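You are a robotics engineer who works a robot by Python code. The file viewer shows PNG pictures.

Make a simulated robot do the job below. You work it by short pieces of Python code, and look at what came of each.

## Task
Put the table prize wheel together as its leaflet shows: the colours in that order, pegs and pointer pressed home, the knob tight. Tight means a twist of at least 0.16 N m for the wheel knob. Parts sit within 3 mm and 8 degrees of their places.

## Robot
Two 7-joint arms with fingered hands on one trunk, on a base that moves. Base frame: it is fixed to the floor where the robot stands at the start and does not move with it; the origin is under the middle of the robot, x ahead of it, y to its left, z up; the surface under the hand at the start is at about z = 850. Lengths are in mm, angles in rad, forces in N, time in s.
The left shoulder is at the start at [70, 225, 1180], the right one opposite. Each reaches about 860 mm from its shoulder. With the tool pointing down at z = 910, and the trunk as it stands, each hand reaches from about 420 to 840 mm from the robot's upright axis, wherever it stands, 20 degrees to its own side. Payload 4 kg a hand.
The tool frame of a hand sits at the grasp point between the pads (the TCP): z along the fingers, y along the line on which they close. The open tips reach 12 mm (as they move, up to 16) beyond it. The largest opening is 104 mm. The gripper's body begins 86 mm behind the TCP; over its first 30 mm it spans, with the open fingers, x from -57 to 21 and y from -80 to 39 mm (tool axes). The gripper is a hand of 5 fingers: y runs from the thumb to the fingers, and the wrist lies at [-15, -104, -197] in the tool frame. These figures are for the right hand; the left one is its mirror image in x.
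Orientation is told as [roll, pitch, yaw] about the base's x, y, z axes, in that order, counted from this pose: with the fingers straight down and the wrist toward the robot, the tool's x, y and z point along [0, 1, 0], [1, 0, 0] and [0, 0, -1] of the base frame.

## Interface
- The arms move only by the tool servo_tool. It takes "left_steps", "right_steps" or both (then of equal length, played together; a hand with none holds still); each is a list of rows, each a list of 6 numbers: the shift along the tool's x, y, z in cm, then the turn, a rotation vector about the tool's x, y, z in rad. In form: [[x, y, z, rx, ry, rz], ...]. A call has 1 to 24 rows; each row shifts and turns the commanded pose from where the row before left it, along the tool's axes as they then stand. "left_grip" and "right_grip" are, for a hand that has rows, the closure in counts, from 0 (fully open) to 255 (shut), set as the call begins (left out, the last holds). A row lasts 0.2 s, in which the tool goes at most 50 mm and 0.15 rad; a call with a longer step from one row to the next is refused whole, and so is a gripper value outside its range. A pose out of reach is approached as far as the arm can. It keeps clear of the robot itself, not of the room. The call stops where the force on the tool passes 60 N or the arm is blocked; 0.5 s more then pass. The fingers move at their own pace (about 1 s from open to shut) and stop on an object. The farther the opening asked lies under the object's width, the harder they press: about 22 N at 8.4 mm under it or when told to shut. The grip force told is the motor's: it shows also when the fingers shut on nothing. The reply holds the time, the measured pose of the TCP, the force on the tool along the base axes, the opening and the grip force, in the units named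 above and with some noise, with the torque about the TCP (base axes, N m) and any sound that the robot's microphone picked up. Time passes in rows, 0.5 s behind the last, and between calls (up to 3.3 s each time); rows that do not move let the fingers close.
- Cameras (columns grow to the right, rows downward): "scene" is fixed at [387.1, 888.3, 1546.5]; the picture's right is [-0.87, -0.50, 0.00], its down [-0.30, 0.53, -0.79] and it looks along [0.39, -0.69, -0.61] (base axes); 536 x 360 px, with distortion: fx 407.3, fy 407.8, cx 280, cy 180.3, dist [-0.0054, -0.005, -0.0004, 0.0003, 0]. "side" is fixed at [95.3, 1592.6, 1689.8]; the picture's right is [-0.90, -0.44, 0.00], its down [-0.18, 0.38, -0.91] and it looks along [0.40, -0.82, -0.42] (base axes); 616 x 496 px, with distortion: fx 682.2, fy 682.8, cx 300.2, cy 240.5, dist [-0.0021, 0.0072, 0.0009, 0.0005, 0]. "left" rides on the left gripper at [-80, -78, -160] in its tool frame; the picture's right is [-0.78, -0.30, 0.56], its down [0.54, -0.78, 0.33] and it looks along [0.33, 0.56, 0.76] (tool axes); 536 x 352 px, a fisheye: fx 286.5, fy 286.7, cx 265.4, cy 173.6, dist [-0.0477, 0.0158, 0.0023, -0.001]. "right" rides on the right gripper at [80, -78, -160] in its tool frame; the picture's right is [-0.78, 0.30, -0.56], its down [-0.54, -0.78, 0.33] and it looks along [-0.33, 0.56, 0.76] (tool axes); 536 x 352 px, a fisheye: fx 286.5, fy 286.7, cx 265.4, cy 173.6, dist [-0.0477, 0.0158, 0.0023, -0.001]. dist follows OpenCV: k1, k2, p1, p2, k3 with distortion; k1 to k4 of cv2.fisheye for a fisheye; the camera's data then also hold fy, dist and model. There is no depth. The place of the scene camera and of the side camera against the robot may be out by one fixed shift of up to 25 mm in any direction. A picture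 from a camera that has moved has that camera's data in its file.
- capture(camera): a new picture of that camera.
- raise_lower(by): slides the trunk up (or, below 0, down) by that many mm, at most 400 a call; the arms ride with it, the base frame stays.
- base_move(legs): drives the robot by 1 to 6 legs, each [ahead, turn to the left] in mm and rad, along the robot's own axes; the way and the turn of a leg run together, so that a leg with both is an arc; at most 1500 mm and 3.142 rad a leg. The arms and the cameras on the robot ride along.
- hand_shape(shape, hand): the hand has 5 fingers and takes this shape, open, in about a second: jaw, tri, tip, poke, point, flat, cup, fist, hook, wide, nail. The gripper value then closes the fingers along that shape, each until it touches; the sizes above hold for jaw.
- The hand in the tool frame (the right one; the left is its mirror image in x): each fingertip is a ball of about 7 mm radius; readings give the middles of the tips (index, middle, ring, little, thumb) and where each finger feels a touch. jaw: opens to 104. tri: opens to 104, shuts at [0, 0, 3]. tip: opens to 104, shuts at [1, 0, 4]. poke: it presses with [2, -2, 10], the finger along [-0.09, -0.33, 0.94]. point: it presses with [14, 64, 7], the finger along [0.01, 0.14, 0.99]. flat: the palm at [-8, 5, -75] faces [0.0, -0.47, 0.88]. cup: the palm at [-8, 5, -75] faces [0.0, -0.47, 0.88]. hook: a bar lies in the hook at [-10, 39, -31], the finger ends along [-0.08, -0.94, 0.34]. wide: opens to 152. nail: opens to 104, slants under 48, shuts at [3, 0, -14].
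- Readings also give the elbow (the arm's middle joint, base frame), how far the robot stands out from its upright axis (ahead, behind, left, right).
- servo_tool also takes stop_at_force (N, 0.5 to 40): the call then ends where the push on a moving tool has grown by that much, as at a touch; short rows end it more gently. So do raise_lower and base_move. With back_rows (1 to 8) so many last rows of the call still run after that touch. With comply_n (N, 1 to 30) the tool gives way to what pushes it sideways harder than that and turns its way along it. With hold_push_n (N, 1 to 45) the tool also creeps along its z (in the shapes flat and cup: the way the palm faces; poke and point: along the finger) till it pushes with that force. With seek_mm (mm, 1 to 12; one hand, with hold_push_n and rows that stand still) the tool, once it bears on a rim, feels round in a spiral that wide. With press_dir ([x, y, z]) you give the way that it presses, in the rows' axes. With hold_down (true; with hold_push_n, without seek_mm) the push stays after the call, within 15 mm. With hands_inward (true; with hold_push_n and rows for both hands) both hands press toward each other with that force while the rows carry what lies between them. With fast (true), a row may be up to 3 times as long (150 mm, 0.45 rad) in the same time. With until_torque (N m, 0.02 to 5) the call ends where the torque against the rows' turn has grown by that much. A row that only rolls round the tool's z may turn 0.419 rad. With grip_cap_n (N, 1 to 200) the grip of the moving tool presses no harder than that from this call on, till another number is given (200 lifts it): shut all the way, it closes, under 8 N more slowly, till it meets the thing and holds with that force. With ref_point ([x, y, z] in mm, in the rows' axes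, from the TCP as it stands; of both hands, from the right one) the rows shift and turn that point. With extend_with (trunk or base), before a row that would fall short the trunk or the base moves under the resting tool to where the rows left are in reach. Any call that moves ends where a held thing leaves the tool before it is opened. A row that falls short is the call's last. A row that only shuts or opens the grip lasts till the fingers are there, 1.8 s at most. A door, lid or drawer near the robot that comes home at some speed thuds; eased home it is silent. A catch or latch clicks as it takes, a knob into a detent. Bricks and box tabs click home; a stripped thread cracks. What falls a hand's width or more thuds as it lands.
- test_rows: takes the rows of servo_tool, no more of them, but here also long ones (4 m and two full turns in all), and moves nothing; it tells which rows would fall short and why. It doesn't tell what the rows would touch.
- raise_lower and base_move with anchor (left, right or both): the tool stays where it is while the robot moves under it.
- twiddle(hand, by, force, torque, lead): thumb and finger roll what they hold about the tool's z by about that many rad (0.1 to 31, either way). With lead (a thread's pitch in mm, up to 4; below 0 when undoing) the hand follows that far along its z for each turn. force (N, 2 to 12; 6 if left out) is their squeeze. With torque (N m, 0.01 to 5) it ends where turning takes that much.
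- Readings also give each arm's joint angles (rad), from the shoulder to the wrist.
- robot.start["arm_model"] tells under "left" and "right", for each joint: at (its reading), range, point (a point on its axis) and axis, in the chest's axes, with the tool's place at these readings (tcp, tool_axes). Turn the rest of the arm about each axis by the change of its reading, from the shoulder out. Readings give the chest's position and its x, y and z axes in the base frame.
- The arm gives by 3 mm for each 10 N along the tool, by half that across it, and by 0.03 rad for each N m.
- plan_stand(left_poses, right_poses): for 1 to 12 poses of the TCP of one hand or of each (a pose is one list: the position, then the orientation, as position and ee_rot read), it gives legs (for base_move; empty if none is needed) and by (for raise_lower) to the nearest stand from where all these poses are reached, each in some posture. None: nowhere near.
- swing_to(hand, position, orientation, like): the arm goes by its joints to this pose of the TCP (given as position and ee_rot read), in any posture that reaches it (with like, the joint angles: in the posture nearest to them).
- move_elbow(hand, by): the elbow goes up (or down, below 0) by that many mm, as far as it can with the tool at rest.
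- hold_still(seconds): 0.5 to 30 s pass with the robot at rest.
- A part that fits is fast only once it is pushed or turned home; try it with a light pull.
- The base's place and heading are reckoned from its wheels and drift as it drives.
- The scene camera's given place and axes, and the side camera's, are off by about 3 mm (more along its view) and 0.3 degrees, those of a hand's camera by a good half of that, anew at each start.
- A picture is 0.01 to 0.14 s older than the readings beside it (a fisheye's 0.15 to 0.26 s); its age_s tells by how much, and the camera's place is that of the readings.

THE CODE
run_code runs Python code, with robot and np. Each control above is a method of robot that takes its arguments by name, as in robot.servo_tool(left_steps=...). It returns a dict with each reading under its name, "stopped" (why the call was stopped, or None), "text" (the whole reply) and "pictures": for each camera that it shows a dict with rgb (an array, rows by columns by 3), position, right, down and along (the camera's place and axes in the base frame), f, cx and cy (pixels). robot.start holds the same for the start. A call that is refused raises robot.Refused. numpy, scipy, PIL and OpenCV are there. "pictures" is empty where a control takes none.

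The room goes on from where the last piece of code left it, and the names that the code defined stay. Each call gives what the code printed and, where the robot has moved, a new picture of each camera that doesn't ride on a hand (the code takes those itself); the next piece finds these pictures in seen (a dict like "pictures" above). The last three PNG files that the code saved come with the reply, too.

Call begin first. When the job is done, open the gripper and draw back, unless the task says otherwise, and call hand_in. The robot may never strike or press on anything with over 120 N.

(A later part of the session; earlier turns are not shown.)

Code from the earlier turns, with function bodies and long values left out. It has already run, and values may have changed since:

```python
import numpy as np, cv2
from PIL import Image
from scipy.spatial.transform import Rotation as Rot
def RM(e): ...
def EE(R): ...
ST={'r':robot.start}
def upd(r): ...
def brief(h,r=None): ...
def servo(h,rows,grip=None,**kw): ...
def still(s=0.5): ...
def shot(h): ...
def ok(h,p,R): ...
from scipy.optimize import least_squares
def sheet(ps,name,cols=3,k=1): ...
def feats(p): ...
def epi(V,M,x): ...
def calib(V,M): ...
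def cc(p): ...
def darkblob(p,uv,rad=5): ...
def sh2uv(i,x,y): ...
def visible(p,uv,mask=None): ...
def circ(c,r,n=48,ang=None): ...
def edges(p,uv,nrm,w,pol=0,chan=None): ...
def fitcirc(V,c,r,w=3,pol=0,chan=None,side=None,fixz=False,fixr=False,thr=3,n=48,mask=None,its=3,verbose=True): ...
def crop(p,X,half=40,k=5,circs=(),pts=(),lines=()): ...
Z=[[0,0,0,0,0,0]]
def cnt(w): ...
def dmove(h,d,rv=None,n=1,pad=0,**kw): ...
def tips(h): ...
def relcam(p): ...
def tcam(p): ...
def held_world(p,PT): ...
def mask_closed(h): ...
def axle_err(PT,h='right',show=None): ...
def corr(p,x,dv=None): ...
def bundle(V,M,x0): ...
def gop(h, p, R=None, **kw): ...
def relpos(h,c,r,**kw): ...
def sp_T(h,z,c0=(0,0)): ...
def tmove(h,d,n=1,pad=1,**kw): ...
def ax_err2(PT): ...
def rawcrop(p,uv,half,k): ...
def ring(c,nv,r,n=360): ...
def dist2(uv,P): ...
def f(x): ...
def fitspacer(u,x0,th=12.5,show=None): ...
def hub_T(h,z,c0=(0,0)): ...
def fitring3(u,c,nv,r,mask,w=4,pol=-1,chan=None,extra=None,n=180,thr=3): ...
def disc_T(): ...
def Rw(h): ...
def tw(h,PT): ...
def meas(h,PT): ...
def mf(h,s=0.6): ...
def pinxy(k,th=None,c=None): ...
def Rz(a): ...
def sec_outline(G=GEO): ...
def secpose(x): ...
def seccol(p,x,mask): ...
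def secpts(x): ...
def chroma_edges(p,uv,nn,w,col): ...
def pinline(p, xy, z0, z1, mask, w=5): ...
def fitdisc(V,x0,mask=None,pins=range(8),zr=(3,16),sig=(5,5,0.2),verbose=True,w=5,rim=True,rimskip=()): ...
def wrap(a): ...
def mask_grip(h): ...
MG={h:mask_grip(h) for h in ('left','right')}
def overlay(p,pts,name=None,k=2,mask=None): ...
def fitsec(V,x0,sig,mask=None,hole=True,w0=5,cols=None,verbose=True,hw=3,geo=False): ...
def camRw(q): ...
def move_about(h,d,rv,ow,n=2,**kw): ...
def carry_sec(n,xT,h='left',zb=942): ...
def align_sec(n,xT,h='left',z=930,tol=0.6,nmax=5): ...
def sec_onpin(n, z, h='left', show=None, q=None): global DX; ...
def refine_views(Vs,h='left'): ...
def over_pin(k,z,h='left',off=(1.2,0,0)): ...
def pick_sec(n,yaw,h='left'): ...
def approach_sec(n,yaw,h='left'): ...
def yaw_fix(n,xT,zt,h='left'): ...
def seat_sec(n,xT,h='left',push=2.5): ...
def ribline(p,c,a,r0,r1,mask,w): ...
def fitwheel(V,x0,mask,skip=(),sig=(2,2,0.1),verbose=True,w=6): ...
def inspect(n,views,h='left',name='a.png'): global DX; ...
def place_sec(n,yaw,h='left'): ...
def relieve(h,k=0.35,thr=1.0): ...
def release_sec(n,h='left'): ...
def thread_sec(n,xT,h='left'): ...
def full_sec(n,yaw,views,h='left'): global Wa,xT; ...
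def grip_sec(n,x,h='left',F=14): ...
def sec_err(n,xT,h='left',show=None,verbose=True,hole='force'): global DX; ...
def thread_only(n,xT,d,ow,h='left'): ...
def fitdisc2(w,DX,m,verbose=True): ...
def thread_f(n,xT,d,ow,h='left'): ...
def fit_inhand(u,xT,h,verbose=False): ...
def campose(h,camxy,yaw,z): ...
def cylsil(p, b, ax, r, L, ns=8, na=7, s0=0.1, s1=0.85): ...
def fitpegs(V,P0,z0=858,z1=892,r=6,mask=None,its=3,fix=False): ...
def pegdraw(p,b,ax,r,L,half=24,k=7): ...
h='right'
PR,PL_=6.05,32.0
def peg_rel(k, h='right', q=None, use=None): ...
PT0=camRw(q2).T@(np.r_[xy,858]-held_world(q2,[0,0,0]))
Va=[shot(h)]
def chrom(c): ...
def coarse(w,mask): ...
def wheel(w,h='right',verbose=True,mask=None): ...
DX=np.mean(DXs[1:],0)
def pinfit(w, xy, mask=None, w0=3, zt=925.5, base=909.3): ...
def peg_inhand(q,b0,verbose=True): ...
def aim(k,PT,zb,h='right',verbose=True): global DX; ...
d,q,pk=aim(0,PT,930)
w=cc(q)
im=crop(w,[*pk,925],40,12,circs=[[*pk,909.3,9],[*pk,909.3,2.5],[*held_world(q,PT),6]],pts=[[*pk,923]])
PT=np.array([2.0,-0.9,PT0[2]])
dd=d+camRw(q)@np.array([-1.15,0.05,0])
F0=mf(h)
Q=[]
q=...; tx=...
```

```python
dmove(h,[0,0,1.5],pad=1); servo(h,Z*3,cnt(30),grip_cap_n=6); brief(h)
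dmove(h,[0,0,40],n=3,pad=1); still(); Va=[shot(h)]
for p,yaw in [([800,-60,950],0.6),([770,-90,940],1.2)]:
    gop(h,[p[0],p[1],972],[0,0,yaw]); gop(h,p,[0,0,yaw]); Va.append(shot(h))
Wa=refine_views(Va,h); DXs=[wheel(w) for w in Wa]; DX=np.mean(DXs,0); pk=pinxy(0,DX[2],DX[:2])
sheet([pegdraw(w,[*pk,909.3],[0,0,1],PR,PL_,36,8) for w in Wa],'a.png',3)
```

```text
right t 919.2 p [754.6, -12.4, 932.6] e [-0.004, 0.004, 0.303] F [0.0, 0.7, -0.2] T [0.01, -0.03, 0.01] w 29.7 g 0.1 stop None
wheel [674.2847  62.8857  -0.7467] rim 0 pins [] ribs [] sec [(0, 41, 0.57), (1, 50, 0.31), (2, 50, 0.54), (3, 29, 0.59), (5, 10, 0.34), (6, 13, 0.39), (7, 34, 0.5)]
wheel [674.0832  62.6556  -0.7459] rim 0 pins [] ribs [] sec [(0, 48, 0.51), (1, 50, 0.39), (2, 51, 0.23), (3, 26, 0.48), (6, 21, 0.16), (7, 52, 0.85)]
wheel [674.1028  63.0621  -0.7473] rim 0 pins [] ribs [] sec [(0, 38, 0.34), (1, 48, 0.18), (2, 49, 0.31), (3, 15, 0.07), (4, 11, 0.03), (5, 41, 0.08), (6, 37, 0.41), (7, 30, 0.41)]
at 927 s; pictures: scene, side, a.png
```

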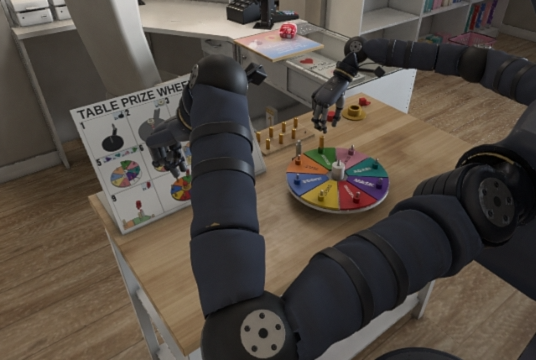

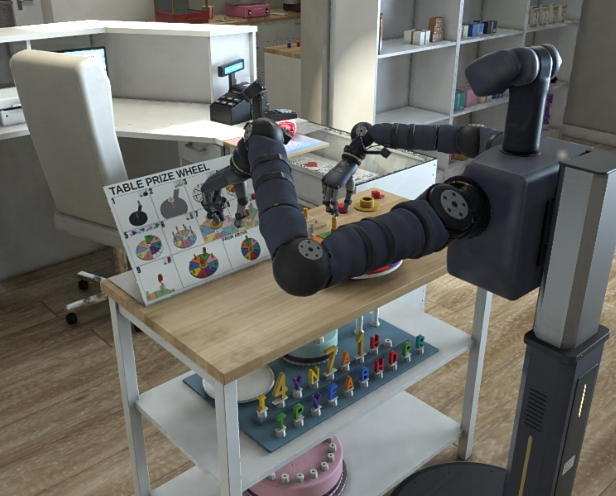

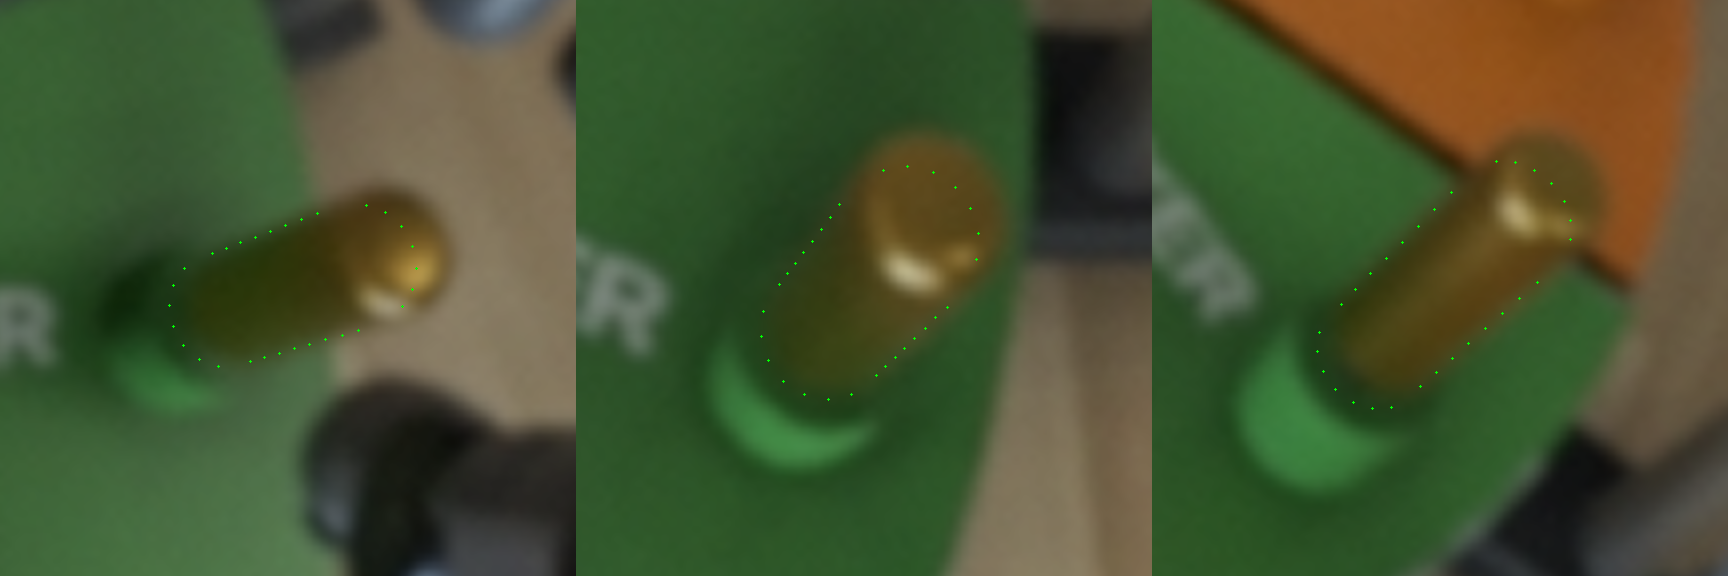

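```python
def pegz(V,xy,z0=912,verbose=True):
    x=np.r_[xy,z0]
    for it in range(3):
        D=[]
        for p in V:
            uv,nn,K=cylsil(p,x,[0,0,1],PR,PL_,s0=.35,s1=.9); m=visible(p,uv,MG[p['hand']])
            e,st=edges(p,uv,nn,5 if it==0 else 2); D.append((p,m&(st>2)&(K!=1),e,nn))
        s=least_squares(lambda y:np.concatenate([((cylsil(p,y,[0,0,1],PR,PL_,s0=.35,s1=.9)[0]-e)*nn).sum(1)[g] for p,g,e,nn in D]+[(y[:2]-xy)*1.0]),x,loss='soft_l1',f_scale=.3); x=s.x
    if verbose: print('peg',x.round(2),'off',(x[:2]-xy).round(2),'n',len(s.fun),np.median(abs(s.fun)).round(2))
    return x
pegz(Wa,pk,913)
gop(h,[770,-80,985],[0,0,0.6]); upd(robot.hand_shape(shape='poke',hand=h)); print(ST['r']['right_fingertips'],ST['r']['right_grip_width'])
gop(h,[pk[0],pk[1],972],[0,0,0.3]); q=shot(h); print(ST['r']['right_fingertips']); 
tp=np.array(ST['r']['right_fingertips']); overlay(cc(q),[held_world(q,[t[1],t[0],-t[2]]) for t in tp]+[[*pk,945.5]],'a.png',2.5,MG[h]);
```

```text
peg [756.64 -12.98 915.38] off [0.28 0.22] n 57 0.32
[[1.9, 6.5, 5.0], [-9.2, -3.3, -41.7], [-25.0, -6.8, -49.5], [-38.9, -8.3, -56.1], [9.8, 0.9, -38.7]] 0.1
[[1.4, -0.2, 3.5], [-9.3, -2.1, -46.5], [-24.7, -6.8, -54.7], [-36.1, -8.3, -61.7], [6.7, -3.0, -40.4]]
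at 932 s; pictures: scene, side, a.png
```

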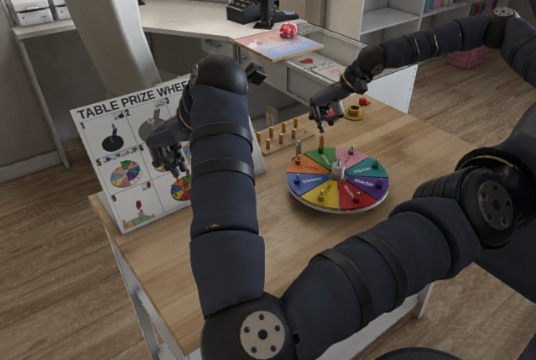

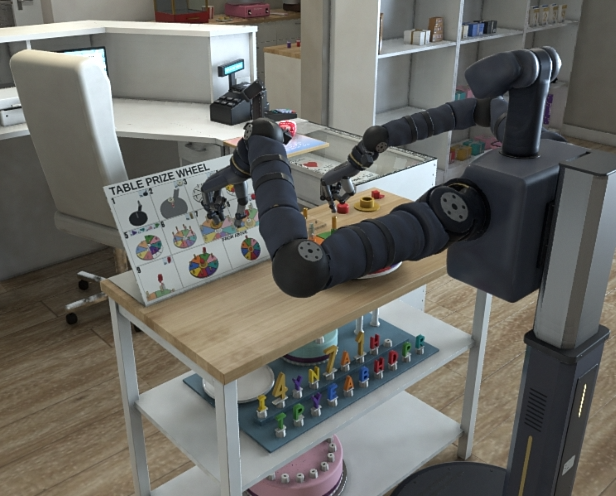

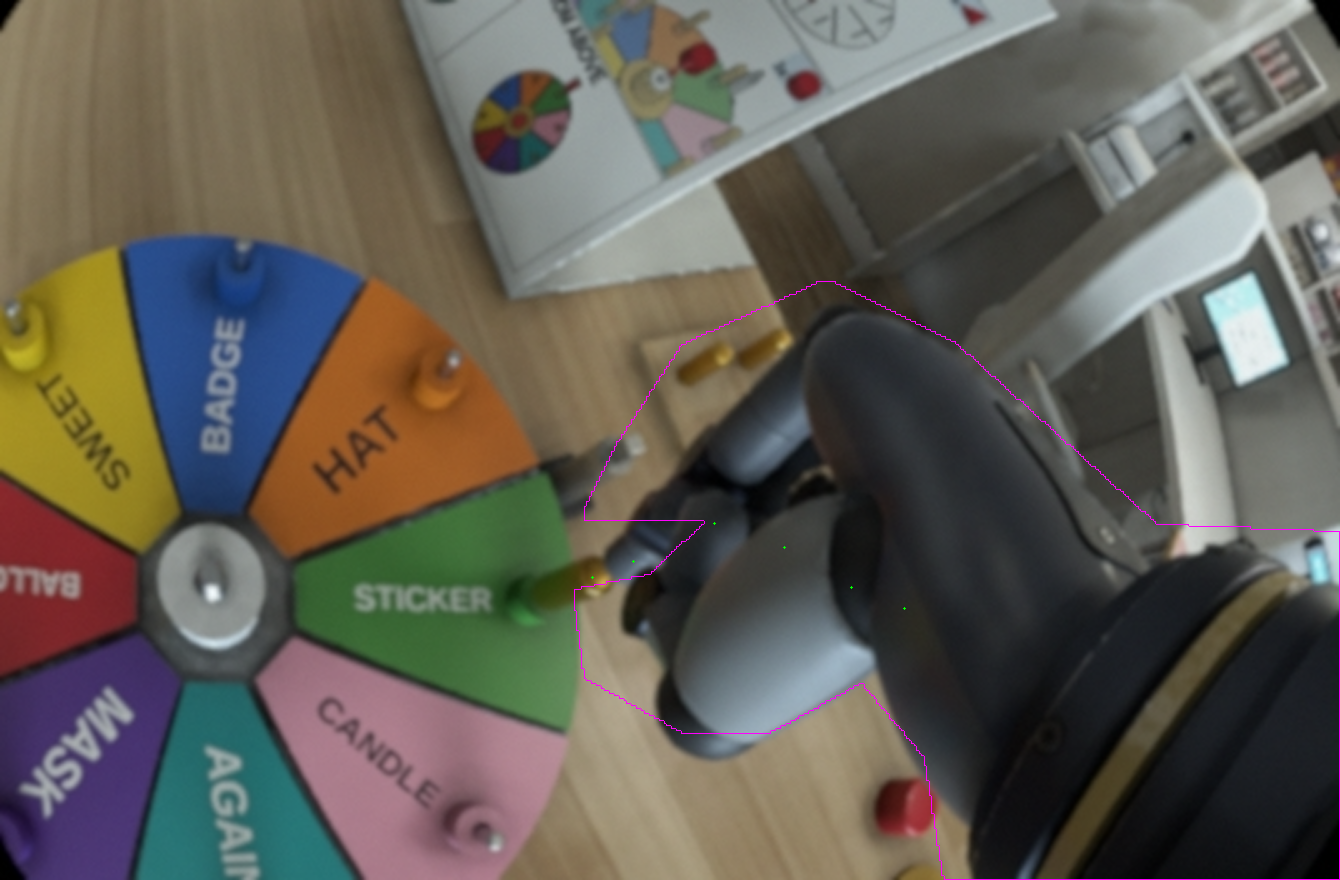

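```python
FT=np.array([-0.2,1.4,-10.5])
for zb in (954,951):
    d,q,pk=aim(0,FT,zb); dmove(h,d,n=2,pad=1); still()
d,q,pk=aim(0,FT,951); F0=mf(h)
dmove(h,[d[0],d[1],0],pad=1)
r=dmove(h,[0,0,-8],n=8,stop_at_force=2); print(r['stopped'])
Q=[]
def snd(r): return [l for l in r['text'].split('\n') if not l.startswith(('left','right','clock','trunk','robot x','stands','chest'))]
for i in range(9):
    F=mf(h)-F0; q=shot(h); Q.append(q); print(held_world(q,FT).round(1),F.round(1),ST['r']['right_fingertips'][0],ST['r'].get('right_touch'),snd(r))
    if F[2]>15: break
    r=dmove(h,[0,0,-1.2],n=2,pad=1)
sheet([crop(cc(q),[*pk,925],40,5,circs=[[*pk,909.3,9],[*pk,941.3,5.6]]) for q in Q],'a.png',5)
```

```text
aim [ 0.5 -0.1 -8.3] bottom [756.3 -12.6 962.3] wheel [674.624  63.368  -0.747]
  aim [-0.3 -1.  -2.4] bottom [756.4 -11.6 953.4] wheel [673.933  63.413  -0.746]
  aim [-0.9 -0.1  0.2] bottom [757.5 -13.  950.8] wheel [674.486  63.044  -0.748]
stopped in row 4 (right hand): the force on the tool changed by as much as was asked; the commanded pose now lies on the row's line, as far along as the tool got
[756.4 -14.4 949.1] [0.  0.2 0.5] [2.5, -1.1, 3.1] [[0.7, 1.3, 10.0], None, None, None, None] ["stopped in row 4 (right hand): the force on the tool changed by as much as was asked; the commanded pose now lies on the row's line, as far along as the tool got"]
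[756.7 -12.9 948.5] [-0.9  0.6 -0.3] [3.2, -2.9, 1.8] [[-0.5, -4.7, 6.3], None, None, None, None] []
[756.1 -12.7 947.1] [-0.1  0.3 -0.5] [1.5, 1.7, 3.9] [[0.0, -4.0, 7.3], None, None, None, None] []
[756.5 -12.9 944.5] [-0.3  0.1 -0.9] [0.7, 0.5, 3.0] None []
[755.4 -12.7 943.9] [-0.   0.4 -0.9] [2.0, -0.2, 3.3] None []
[756.6 -13.1 943. ] [-0.1  0.4 -0.5] [2.8, 0.8, 3.2] None []
[756.1 -12.8 942.8] [ 0.2  0.4 -0.7] [2.8, 0.8, 3.2] None []
[756.7 -13.3 942.2] [-0.3  0.3 -0.5] [2.8, 0.8, 3.2] None []
[756.3 -12.6 940. ] [-0.2  0.8 -0.3] [2.8, 0.8, 3.2] None []
at 951 s; pictures: scene, side, a.png
```

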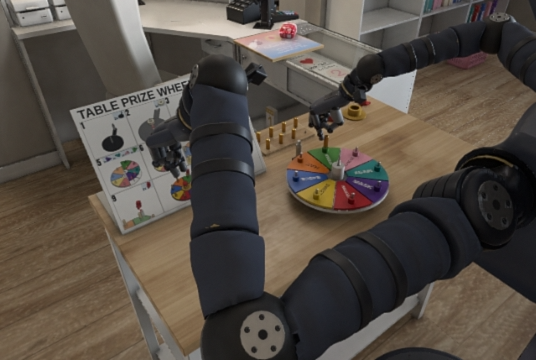

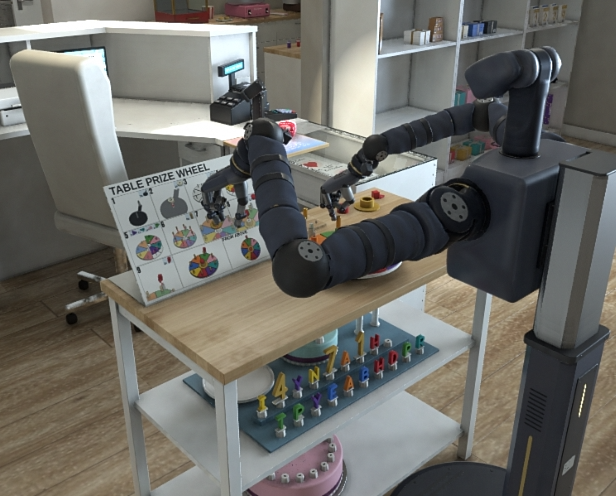

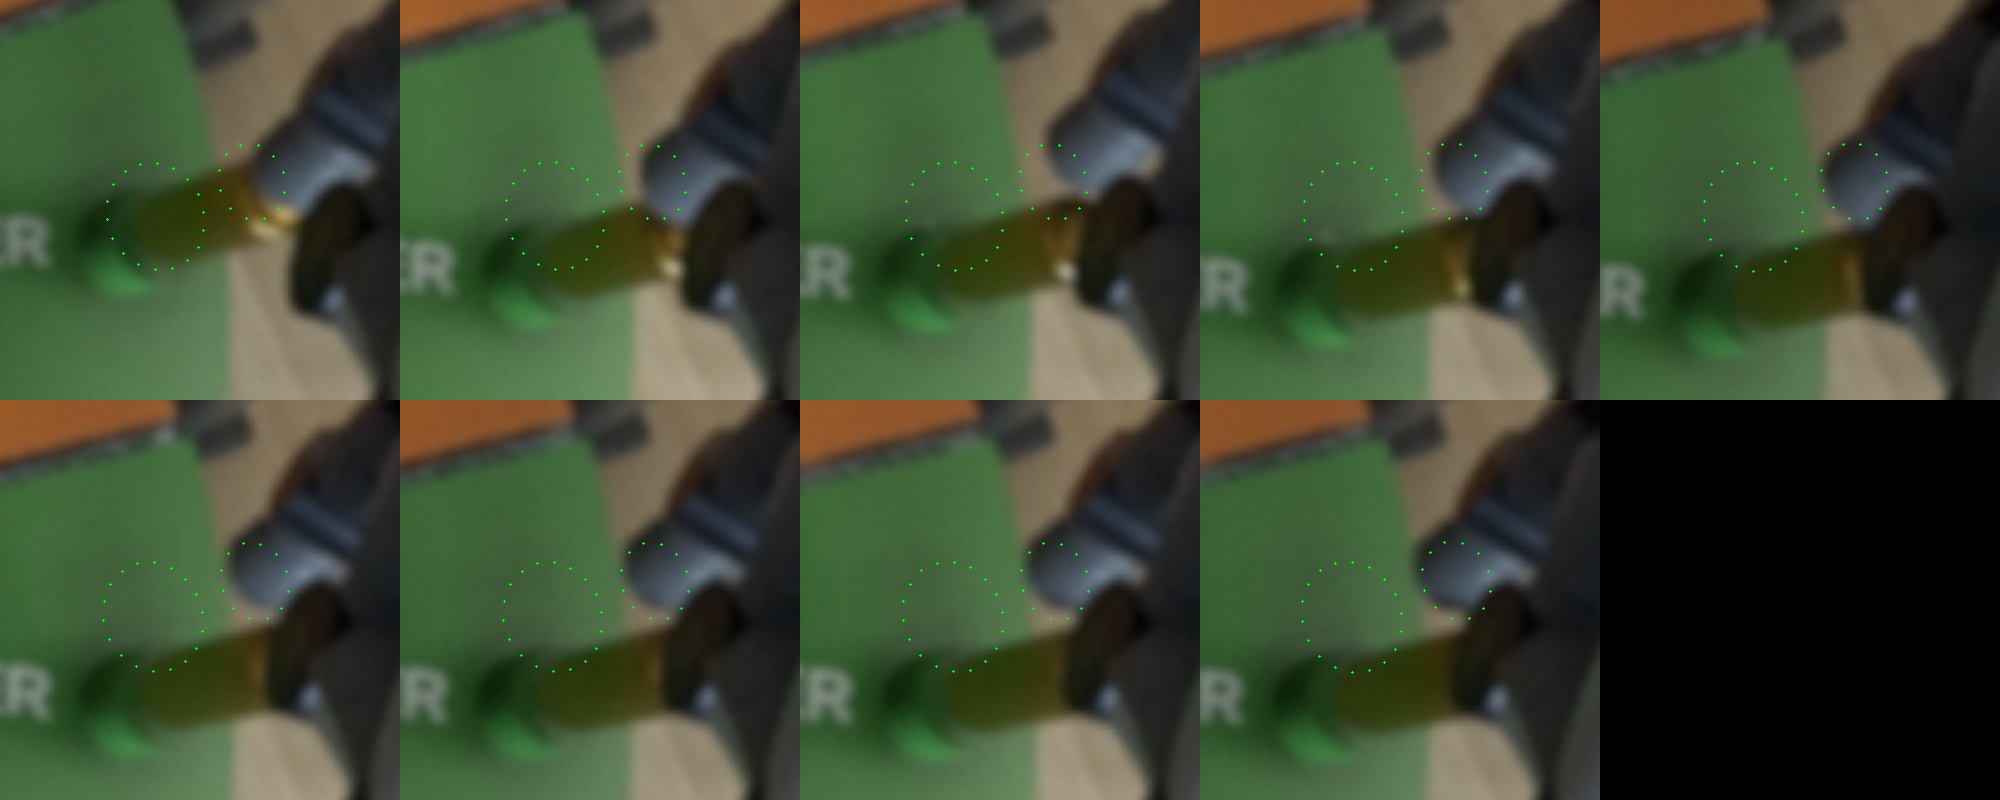

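```python
dmove(h,[0,0,45],n=3,pad=1); upd(robot.hand_shape(shape='tri',hand=h)); servo(h,Z*8,255,grip_cap_n=200); brief(h); tips(h)
still(); tips(h)
d,q,pk=aim(0,[0,0,-10],965); dmove(h,d,n=2,pad=1); still(); tips(h)
d,q,pk=aim(0,[0,0,-10],965)
tp=np.array(ST['r']['right_fingertips'])[[0,1,4]]
Image.fromarray(crop(cc(q),[*pk,945],50,8,circs=[[*pk,909.3,9],[*pk,946.5,5.6]],pts=[held_world(q,[t[1],t[0],-t[2]]) for t in tp])).save('a.png')
```

```text
right t 959.4 p [756.6, -14.8, 993.7] e [-0.005, -0.004, 0.304] F [0.5, 0.5, 1.0] T [0.02, 0.01, 0.0] w 19.7 g 0.1 stop None
tips [[7.4, 41.2, 6.2], [-9.9, -6.4, -1.0]] [3.1, 15.6, -4.7] touch None
tips [[8.6, 45.2, 3.9], [-9.0, 0.2, 2.8]] [2.7, -0.5, 2.0] touch None
  aim [ -9.3  -7.1 -18.2] bottom [756.1 -14.4 983.2] wheel [673.793  63.486  -0.86 ]
tips [[8.7, 7.4, 3.7], [-8.8, -1.3, 1.9]] [1.5, 0.7, 1.6] touch None
  aim [ 0.1 -0.7 -0.2] bottom [747.1 -21.3 965.2] wheel [674.038  62.839  -0.859]
at 963 s; pictures: scene, side, a.png
```

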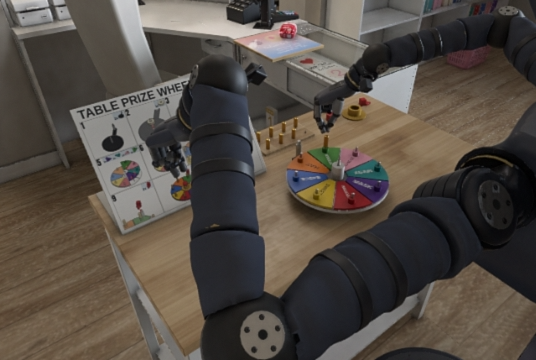

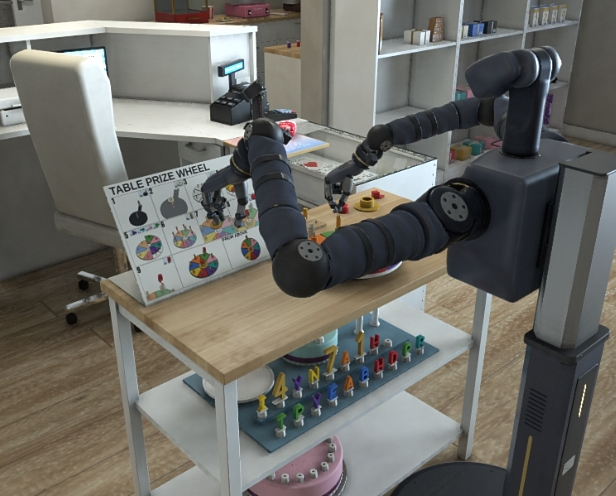

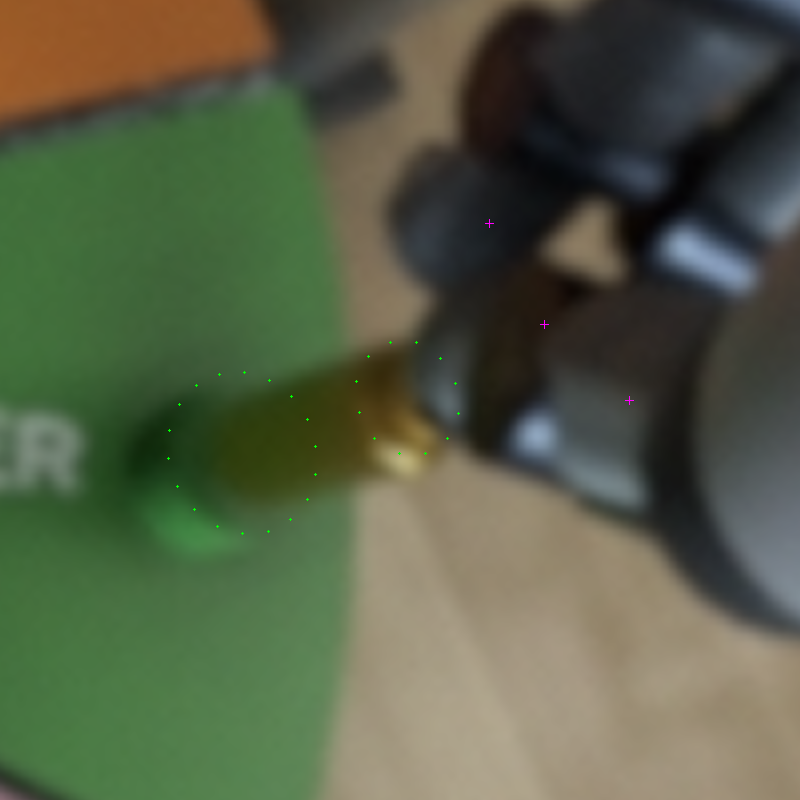

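```python
dmove(h,[0,0,20],n=2); servo(h,Z*8,cnt(60)); still(1.0); tips(h)
for g in (cnt(8),cnt(3),250,255):
    servo(h,Z*6,g); still(); print(g,ST['r']['right_grip_width'],ST['r']['right_grip_force']); tips(h)
```

```text
tips [[9.4, 36.0, 3.3], [-8.6, 37.1, 4.2]] [-0.1, -37.7, 2.8] touch None
235 8.2 0.0
tips [[9.2, 10.8, 3.9], [-9.1, 10.4, 5.0]] [-0.9, -11.7, 3.1] touch None
248 2.4 0.0
tips [[9.1, 8.2, 4.1], [-9.1, 8.4, 3.6]] [-0.1, -8.1, 3.1] touch None
250 2.4 0.1
tips [[9.1, 8.2, 4.1], [-9.1, 8.4, 3.6]] [-0.1, -8.1, 3.1] touch None
255 0.0 21.9
tips [[3.7, 0.8, 2.8], [-10.2, -8.5, -2.5]] [-3.5, 9.1, -3.2] touch None
at 976 s; pictures: scene, side
```

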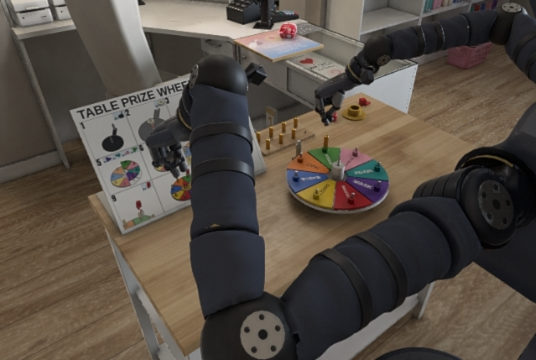

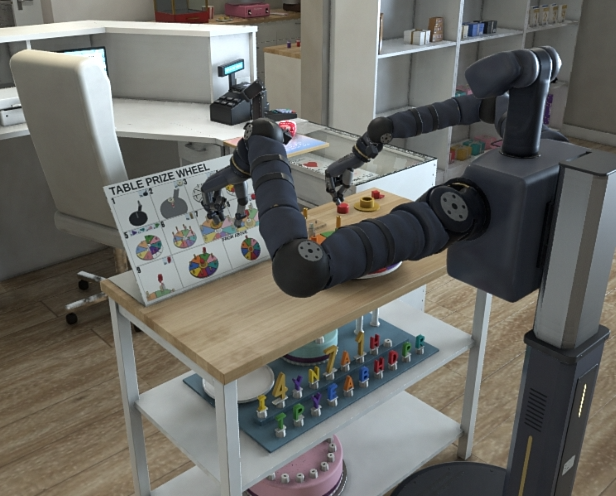

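```python
servo(h,Z*6,cnt(30)); still()
servo(h,Z*6,cnt(6),grip_cap_n=4); servo(h,Z*8,255,grip_cap_n=4)
for i in range(3): still(); print(ST['r']['right_grip_width'],ST['r']['right_grip_force']); tips(h)
```

```text
0.0 3.3
tips [[9.0, 2.0, 1.7], [-10.0, -5.1, -3.3]] [0.8, 8.4, -1.8] touch None
0.0 4.4
tips [[9.0, 2.0, 1.7], [-10.0, -5.1, -3.3]] [0.8, 8.4, -1.8] touch None
0.0 3.3
tips [[9.0, 2.0, 1.7], [-10.0, -5.1, -3.3]] [0.8, 8.4, -1.8] touch None
at 988 s; pictures: scene, side
```

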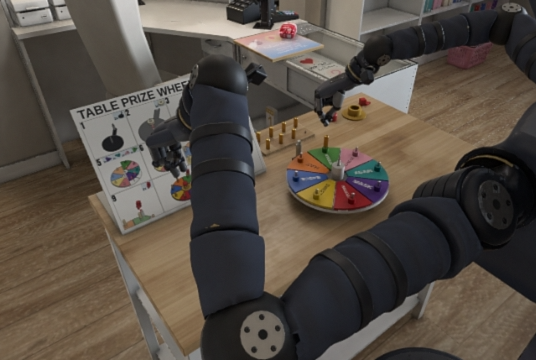

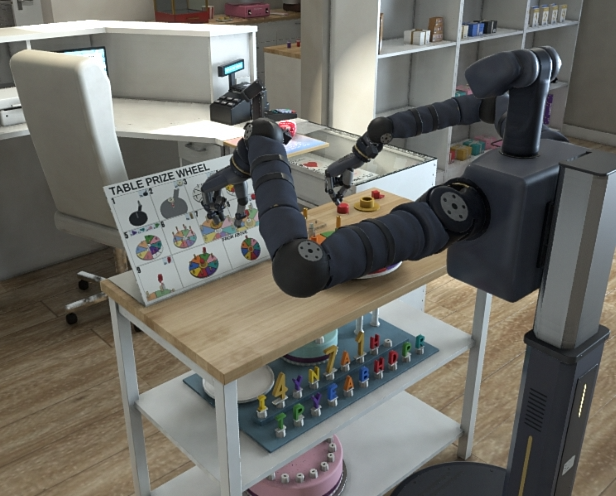

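```python
servo(h,Z*6,cnt(40),grip_cap_n=22); gop(h,[740,-60,1040],[0,0,0.3])
Q=[]
for s_ in ('flat','fist'):
    upd(robot.hand_shape(shape=s_,hand=h)); still(1.5); print(s_,ST['r']['right_fingertips'],ST['r']['right_grip_width']); Q.append(shot(h))
    n_=np.array([0,-.47,.88]); print((np.array(ST['r']['right_fingertips'])@n_).round(1),np.array([-8,5,-75])@n_)
sheet(Q,'a.png',2,1.6)
```

```text
flat [[12.3, 95.9, -24.3], [-11.2, 102.7, -14.9], [-33.4, 97.7, -23.6], [-54.6, 74.7, -35.5], [41.1, 55.5, -47.1]] 96.2
[-66.5 -61.4 -66.7 -66.3 -67.5] -68.35
fist [[6.4, -5.2, -58.3], [-10.5, -6.2, -57.8], [-24.7, -8.4, -62.4], [-37.0, -9.3, -67.0], [19.9, 18.6, -19.4]] 0.1
[-48.9 -47.9 -51.  -54.6 -25.8] -68.35
at 996 s; pictures: scene, side, a.png
```

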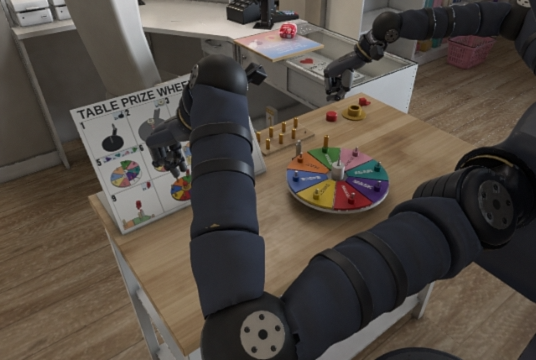

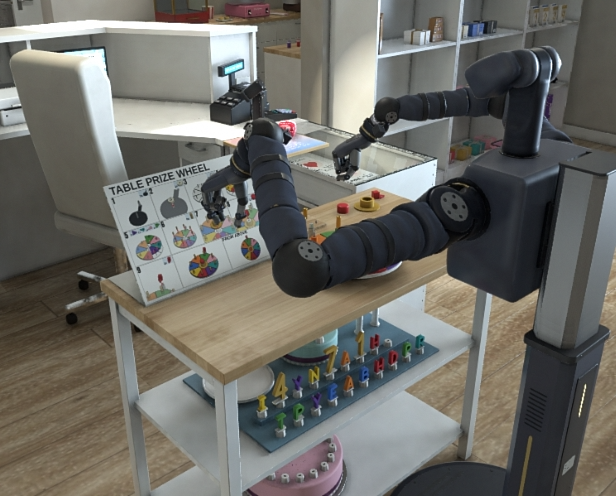

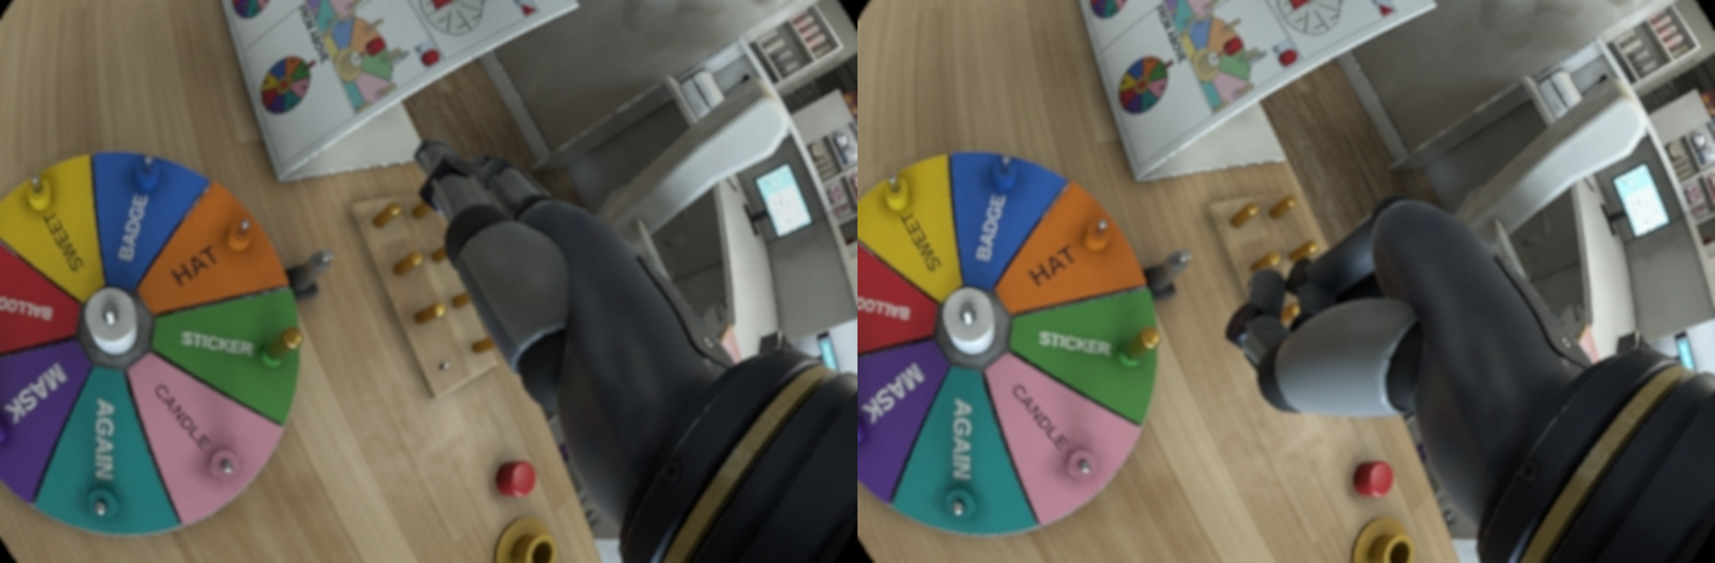

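```python
upd(robot.hand_shape(shape='poke',hand=h)); still(1.5); print(ST['r']['right_fingertips'])
def pokeR(yaw):
    R=RM([0,0,yaw]); f=R@np.array([-.09,-.33,.94]); f/=np.linalg.norm(f); ax=np.cross(f,[0,0,-1.]); a=np.arcsin(np.linalg.norm(ax))
    return Rot.from_rotvec(ax/np.linalg.norm(ax)*a).as_matrix()@R
FB=np.array([0.0,1.8,-3.3])   # ball centre in T
pk=pinxy(0,DX[2],DX[:2]); R=pokeR(DX[2]); print(EE(R),ok(h,[*pk,975],R)[1][:100])
gop(h,[*pk,985],R); print(ST['r']['right_fingertips'])
for zb in (968,959):
    d,q,pk=aim(0,FB,zb); dmove(h,d,n=2,pad=1); still()
d,q,pk=aim(0,FB,959); print(ST['r']['right_fingertips'])
overlay(cc(q),[held_world(q,FB),[*pk,947],[*pk,909.3]],'a.png',2.5,MG[h]);
```

```text
[[3.0, 0.2, 2.8], [-8.9, -4.1, -47.0], [-24.6, -8.6, -55.6], [-36.4, -8.3, -60.9], [6.5, -3.3, -40.8]]
[ 0.09545371 -0.33619875 -0.87548527] every row is in reach
right fingertips at the last pose, as now bent (base frame): [[750.0, -21.0, 9
[[3.1, 1.0, 2.8], [-8.9, -4.1, -47.0], [-24.6, -8.6, -55.6], [-36.4, -8.3, -60.9], [6.5, -3.3, -40.8]]
  aim [  0.4  -1.5 -13.7] bottom [747.7 -21.4 981.7] wheel [674.92   61.87   -0.859]
  aim [-1.5  0.3 -9.8] bottom [749.4 -24.  968.8] wheel [674.752  61.092  -0.859]
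  aim [-0.3 -0.9 -1.5] bottom [749.1 -22.9 960.5] wheel [675.626  60.963  -0.859]
[[3.1, 1.0, 2.8], [-8.9, -4.1, -47.0], [-24.6, -8.6, -55.6], [-36.4, -8.3, -60.9], [6.5, -3.3, -40.8]]
at 1005 s; pictures: scene, side, a.png
```

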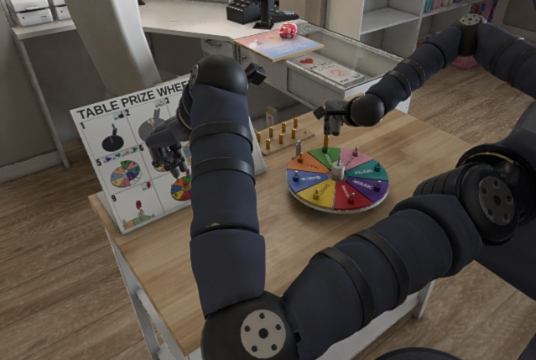

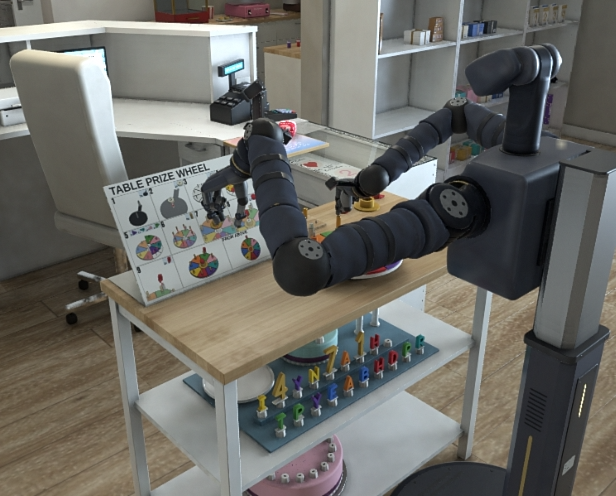

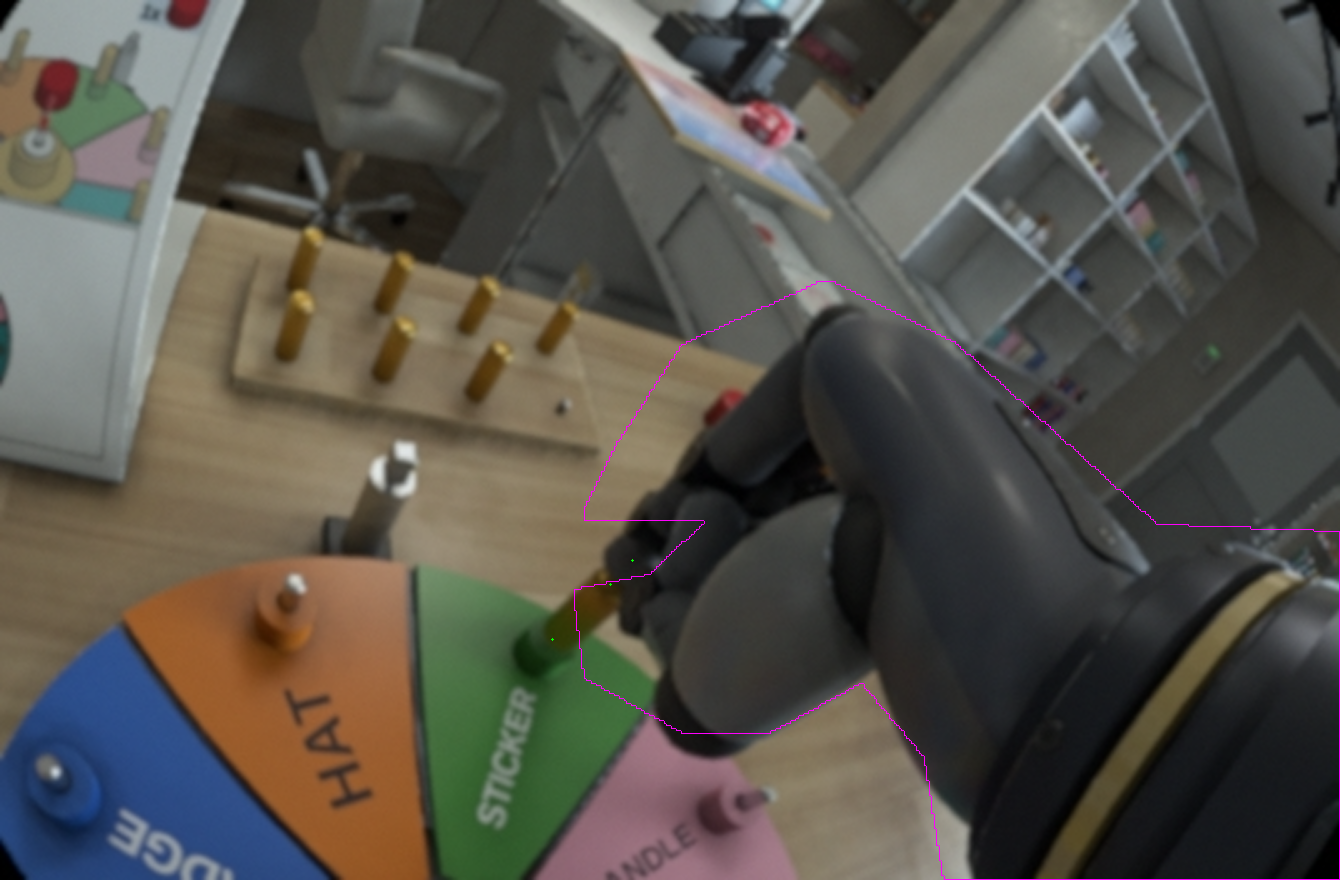

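```python
C0=np.array([674.2,62.8])
def fb(h='right'): t=ST['r'][h+'_fingertips'][0]; return np.array([t[1],t[0],-t[2]])
def aim2(k,PT,zb,h='right',wt=.5):
    q=shot(h); dx=wheel(cc(q),h,verbose=False); DX[2]=dx[2]; t=held_world(q,PT); pk=pinxy(k,dx[2],wt*dx[:2]+(1-wt)*C0); d=np.r_[pk-t[:2],zb-t[2]]
    print('  aim',d.round(1),'at',t.round(1),'wheel',dx.round(3)); return d,q,pk
d,q,pk=aim2(0,fb(),958); dmove(h,d,pad=1); F0=mf(h); d,q,pk=aim2(0,fb(),958)
r=dmove(h,[d[0]*.7,d[1]*.7,-8],n=8,stop_at_force=2); print(r['stopped'] is not None)
Q=[]
for i in range(9):
    F=mf(h)-F0; q=shot(h); Q.append(q); print(held_world(q,fb()).round(1),F.round(1),ST['r']['right_fingertips'][0],ST['r'].get('right_touch',[None])[0],snd(r)[1:] if i==0 else snd(r))
    if F[2]>15 or (i>1 and F[2]<1): break
    r=dmove(h,[0,0,-1.2],n=2,pad=1)
sheet([crop(cc(q),[*pk,925],40,5,circs=[[*pk,909.3,9],[*pk,941.3,5.6]]) for q in Q],'a.png',5)
```

```text
aim [-2.4 -0.2 -3.4] at [750.5 -22.7 961.4] wheel [675.632  60.91   -0.859]
  aim [ 0.7 -0.3 -0. ] at [746.4 -22.9 958. ] wheel [674.444  61.047  -0.863]
True
[746.9 -22.3 957.4] [-0.2 -0.3  0.9] [2.3, 0.1, 2.6] [1.7, -0.4, 7.9] []
[746.6 -22.5 955.9] [-0.3 -0.3  2.2] [2.3, 0.1, 2.6] [1.7, -0.8, 8.3] []
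[747.  -24.3 954.5] [ 0.7 -0.8  4.4] [1.8, 0.5, 3.5] [1.8, -1.1, 7.9] []
[745.  -23.2 954.4] [ 1.2 -1.9  5.8] [1.8, -0.9, 2.7] [1.1, -1.6, 7.6] []
[746.4 -24.2 954.1] [-0.5 -0.3  5.9] [2.0, 1.1, 3.1] [1.4, 0.2, 8.6] []
[746.5 -23.4 952.2] [-0.1 -0.4  6.5] [2.6, -0.1, 3.5] [2.7, -0.7, 8.1] []
[746.  -23.6 950.7] [-0.1 -0.3  6.1] [1.8, 0.9, 3.8] [0.9, -0.6, 8.5] ['heard: snap']
[745.6 -23.5 949.3] [-0.7 -0.1  6.3] [1.8, 0.3, 2.8] [1.5, -0.3, 7.8] []
[746.2 -23.7 949.2] [ 0.5 -0.2  6.3] [2.0, 0.5, 2.8] [2.0, -1.3, 7.9] []
at 1021 s; pictures: scene, side, a.png
```

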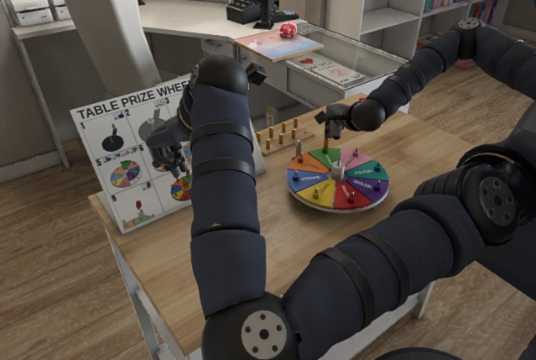

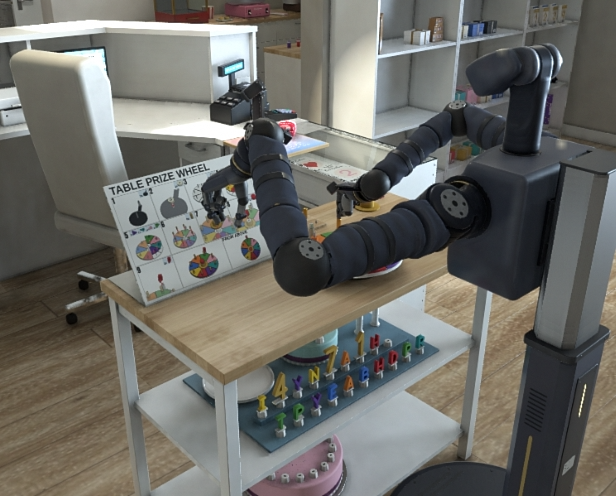

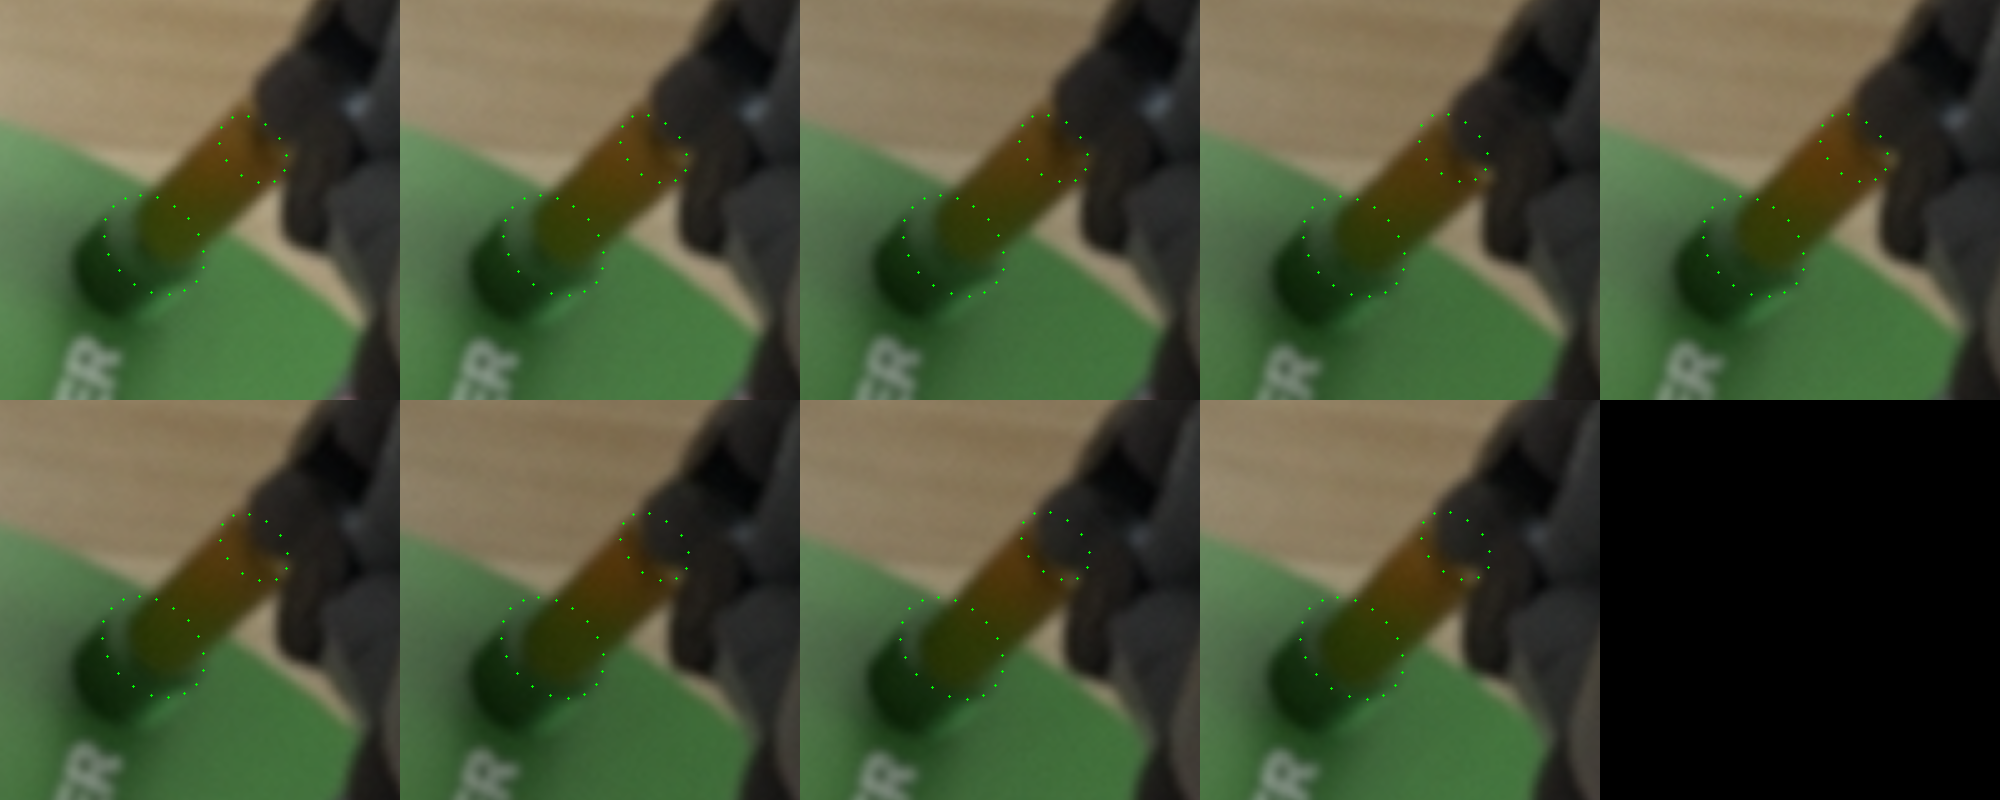

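```python
Q=[]
for i in range(6):
    r=dmove(h,[0,0,-1.2],n=2,pad=1)
    F=mf(h)-F0; q=shot(h); Q.append(q); print(held_world(q,fb()).round(1),F.round(1),ST['r']['right_fingertips'][0],ST['r'].get('right_touch',[None])[0],snd(r))
    if F[2]>10.5 or F[2]<1: break
dmove(h,[0,0,25],n=3,pad=1); still(); q=shot(h); Q.append(q); dx=wheel(cc(q))
sheet([crop(cc(q),[*pk,925],40,5,circs=[[*pk,909.3,9],[*pk,941.3,5.6]]) for q in Q],'a.png',4)
```

```text
[745.7 -23.6 948.7] [ 0.1 -0.8 10. ] [2.5, -0.5, 3.3] [1.6, -1.2, 7.3] []
[745.7 -23.8 949.7] [-1.   0.4 13.4] [2.3, 1.9, 3.0] [2.0, 0.5, 6.4] []
wheel [675.3067  61.367   -0.8794] rim 0 pins [] ribs [] sec [(0, 39, 0.27), (1, 45, 1.1), (2, 26, 0.46), (7, 27, 0.15)]
at 1025 s; pictures: scene, side, a.png
```

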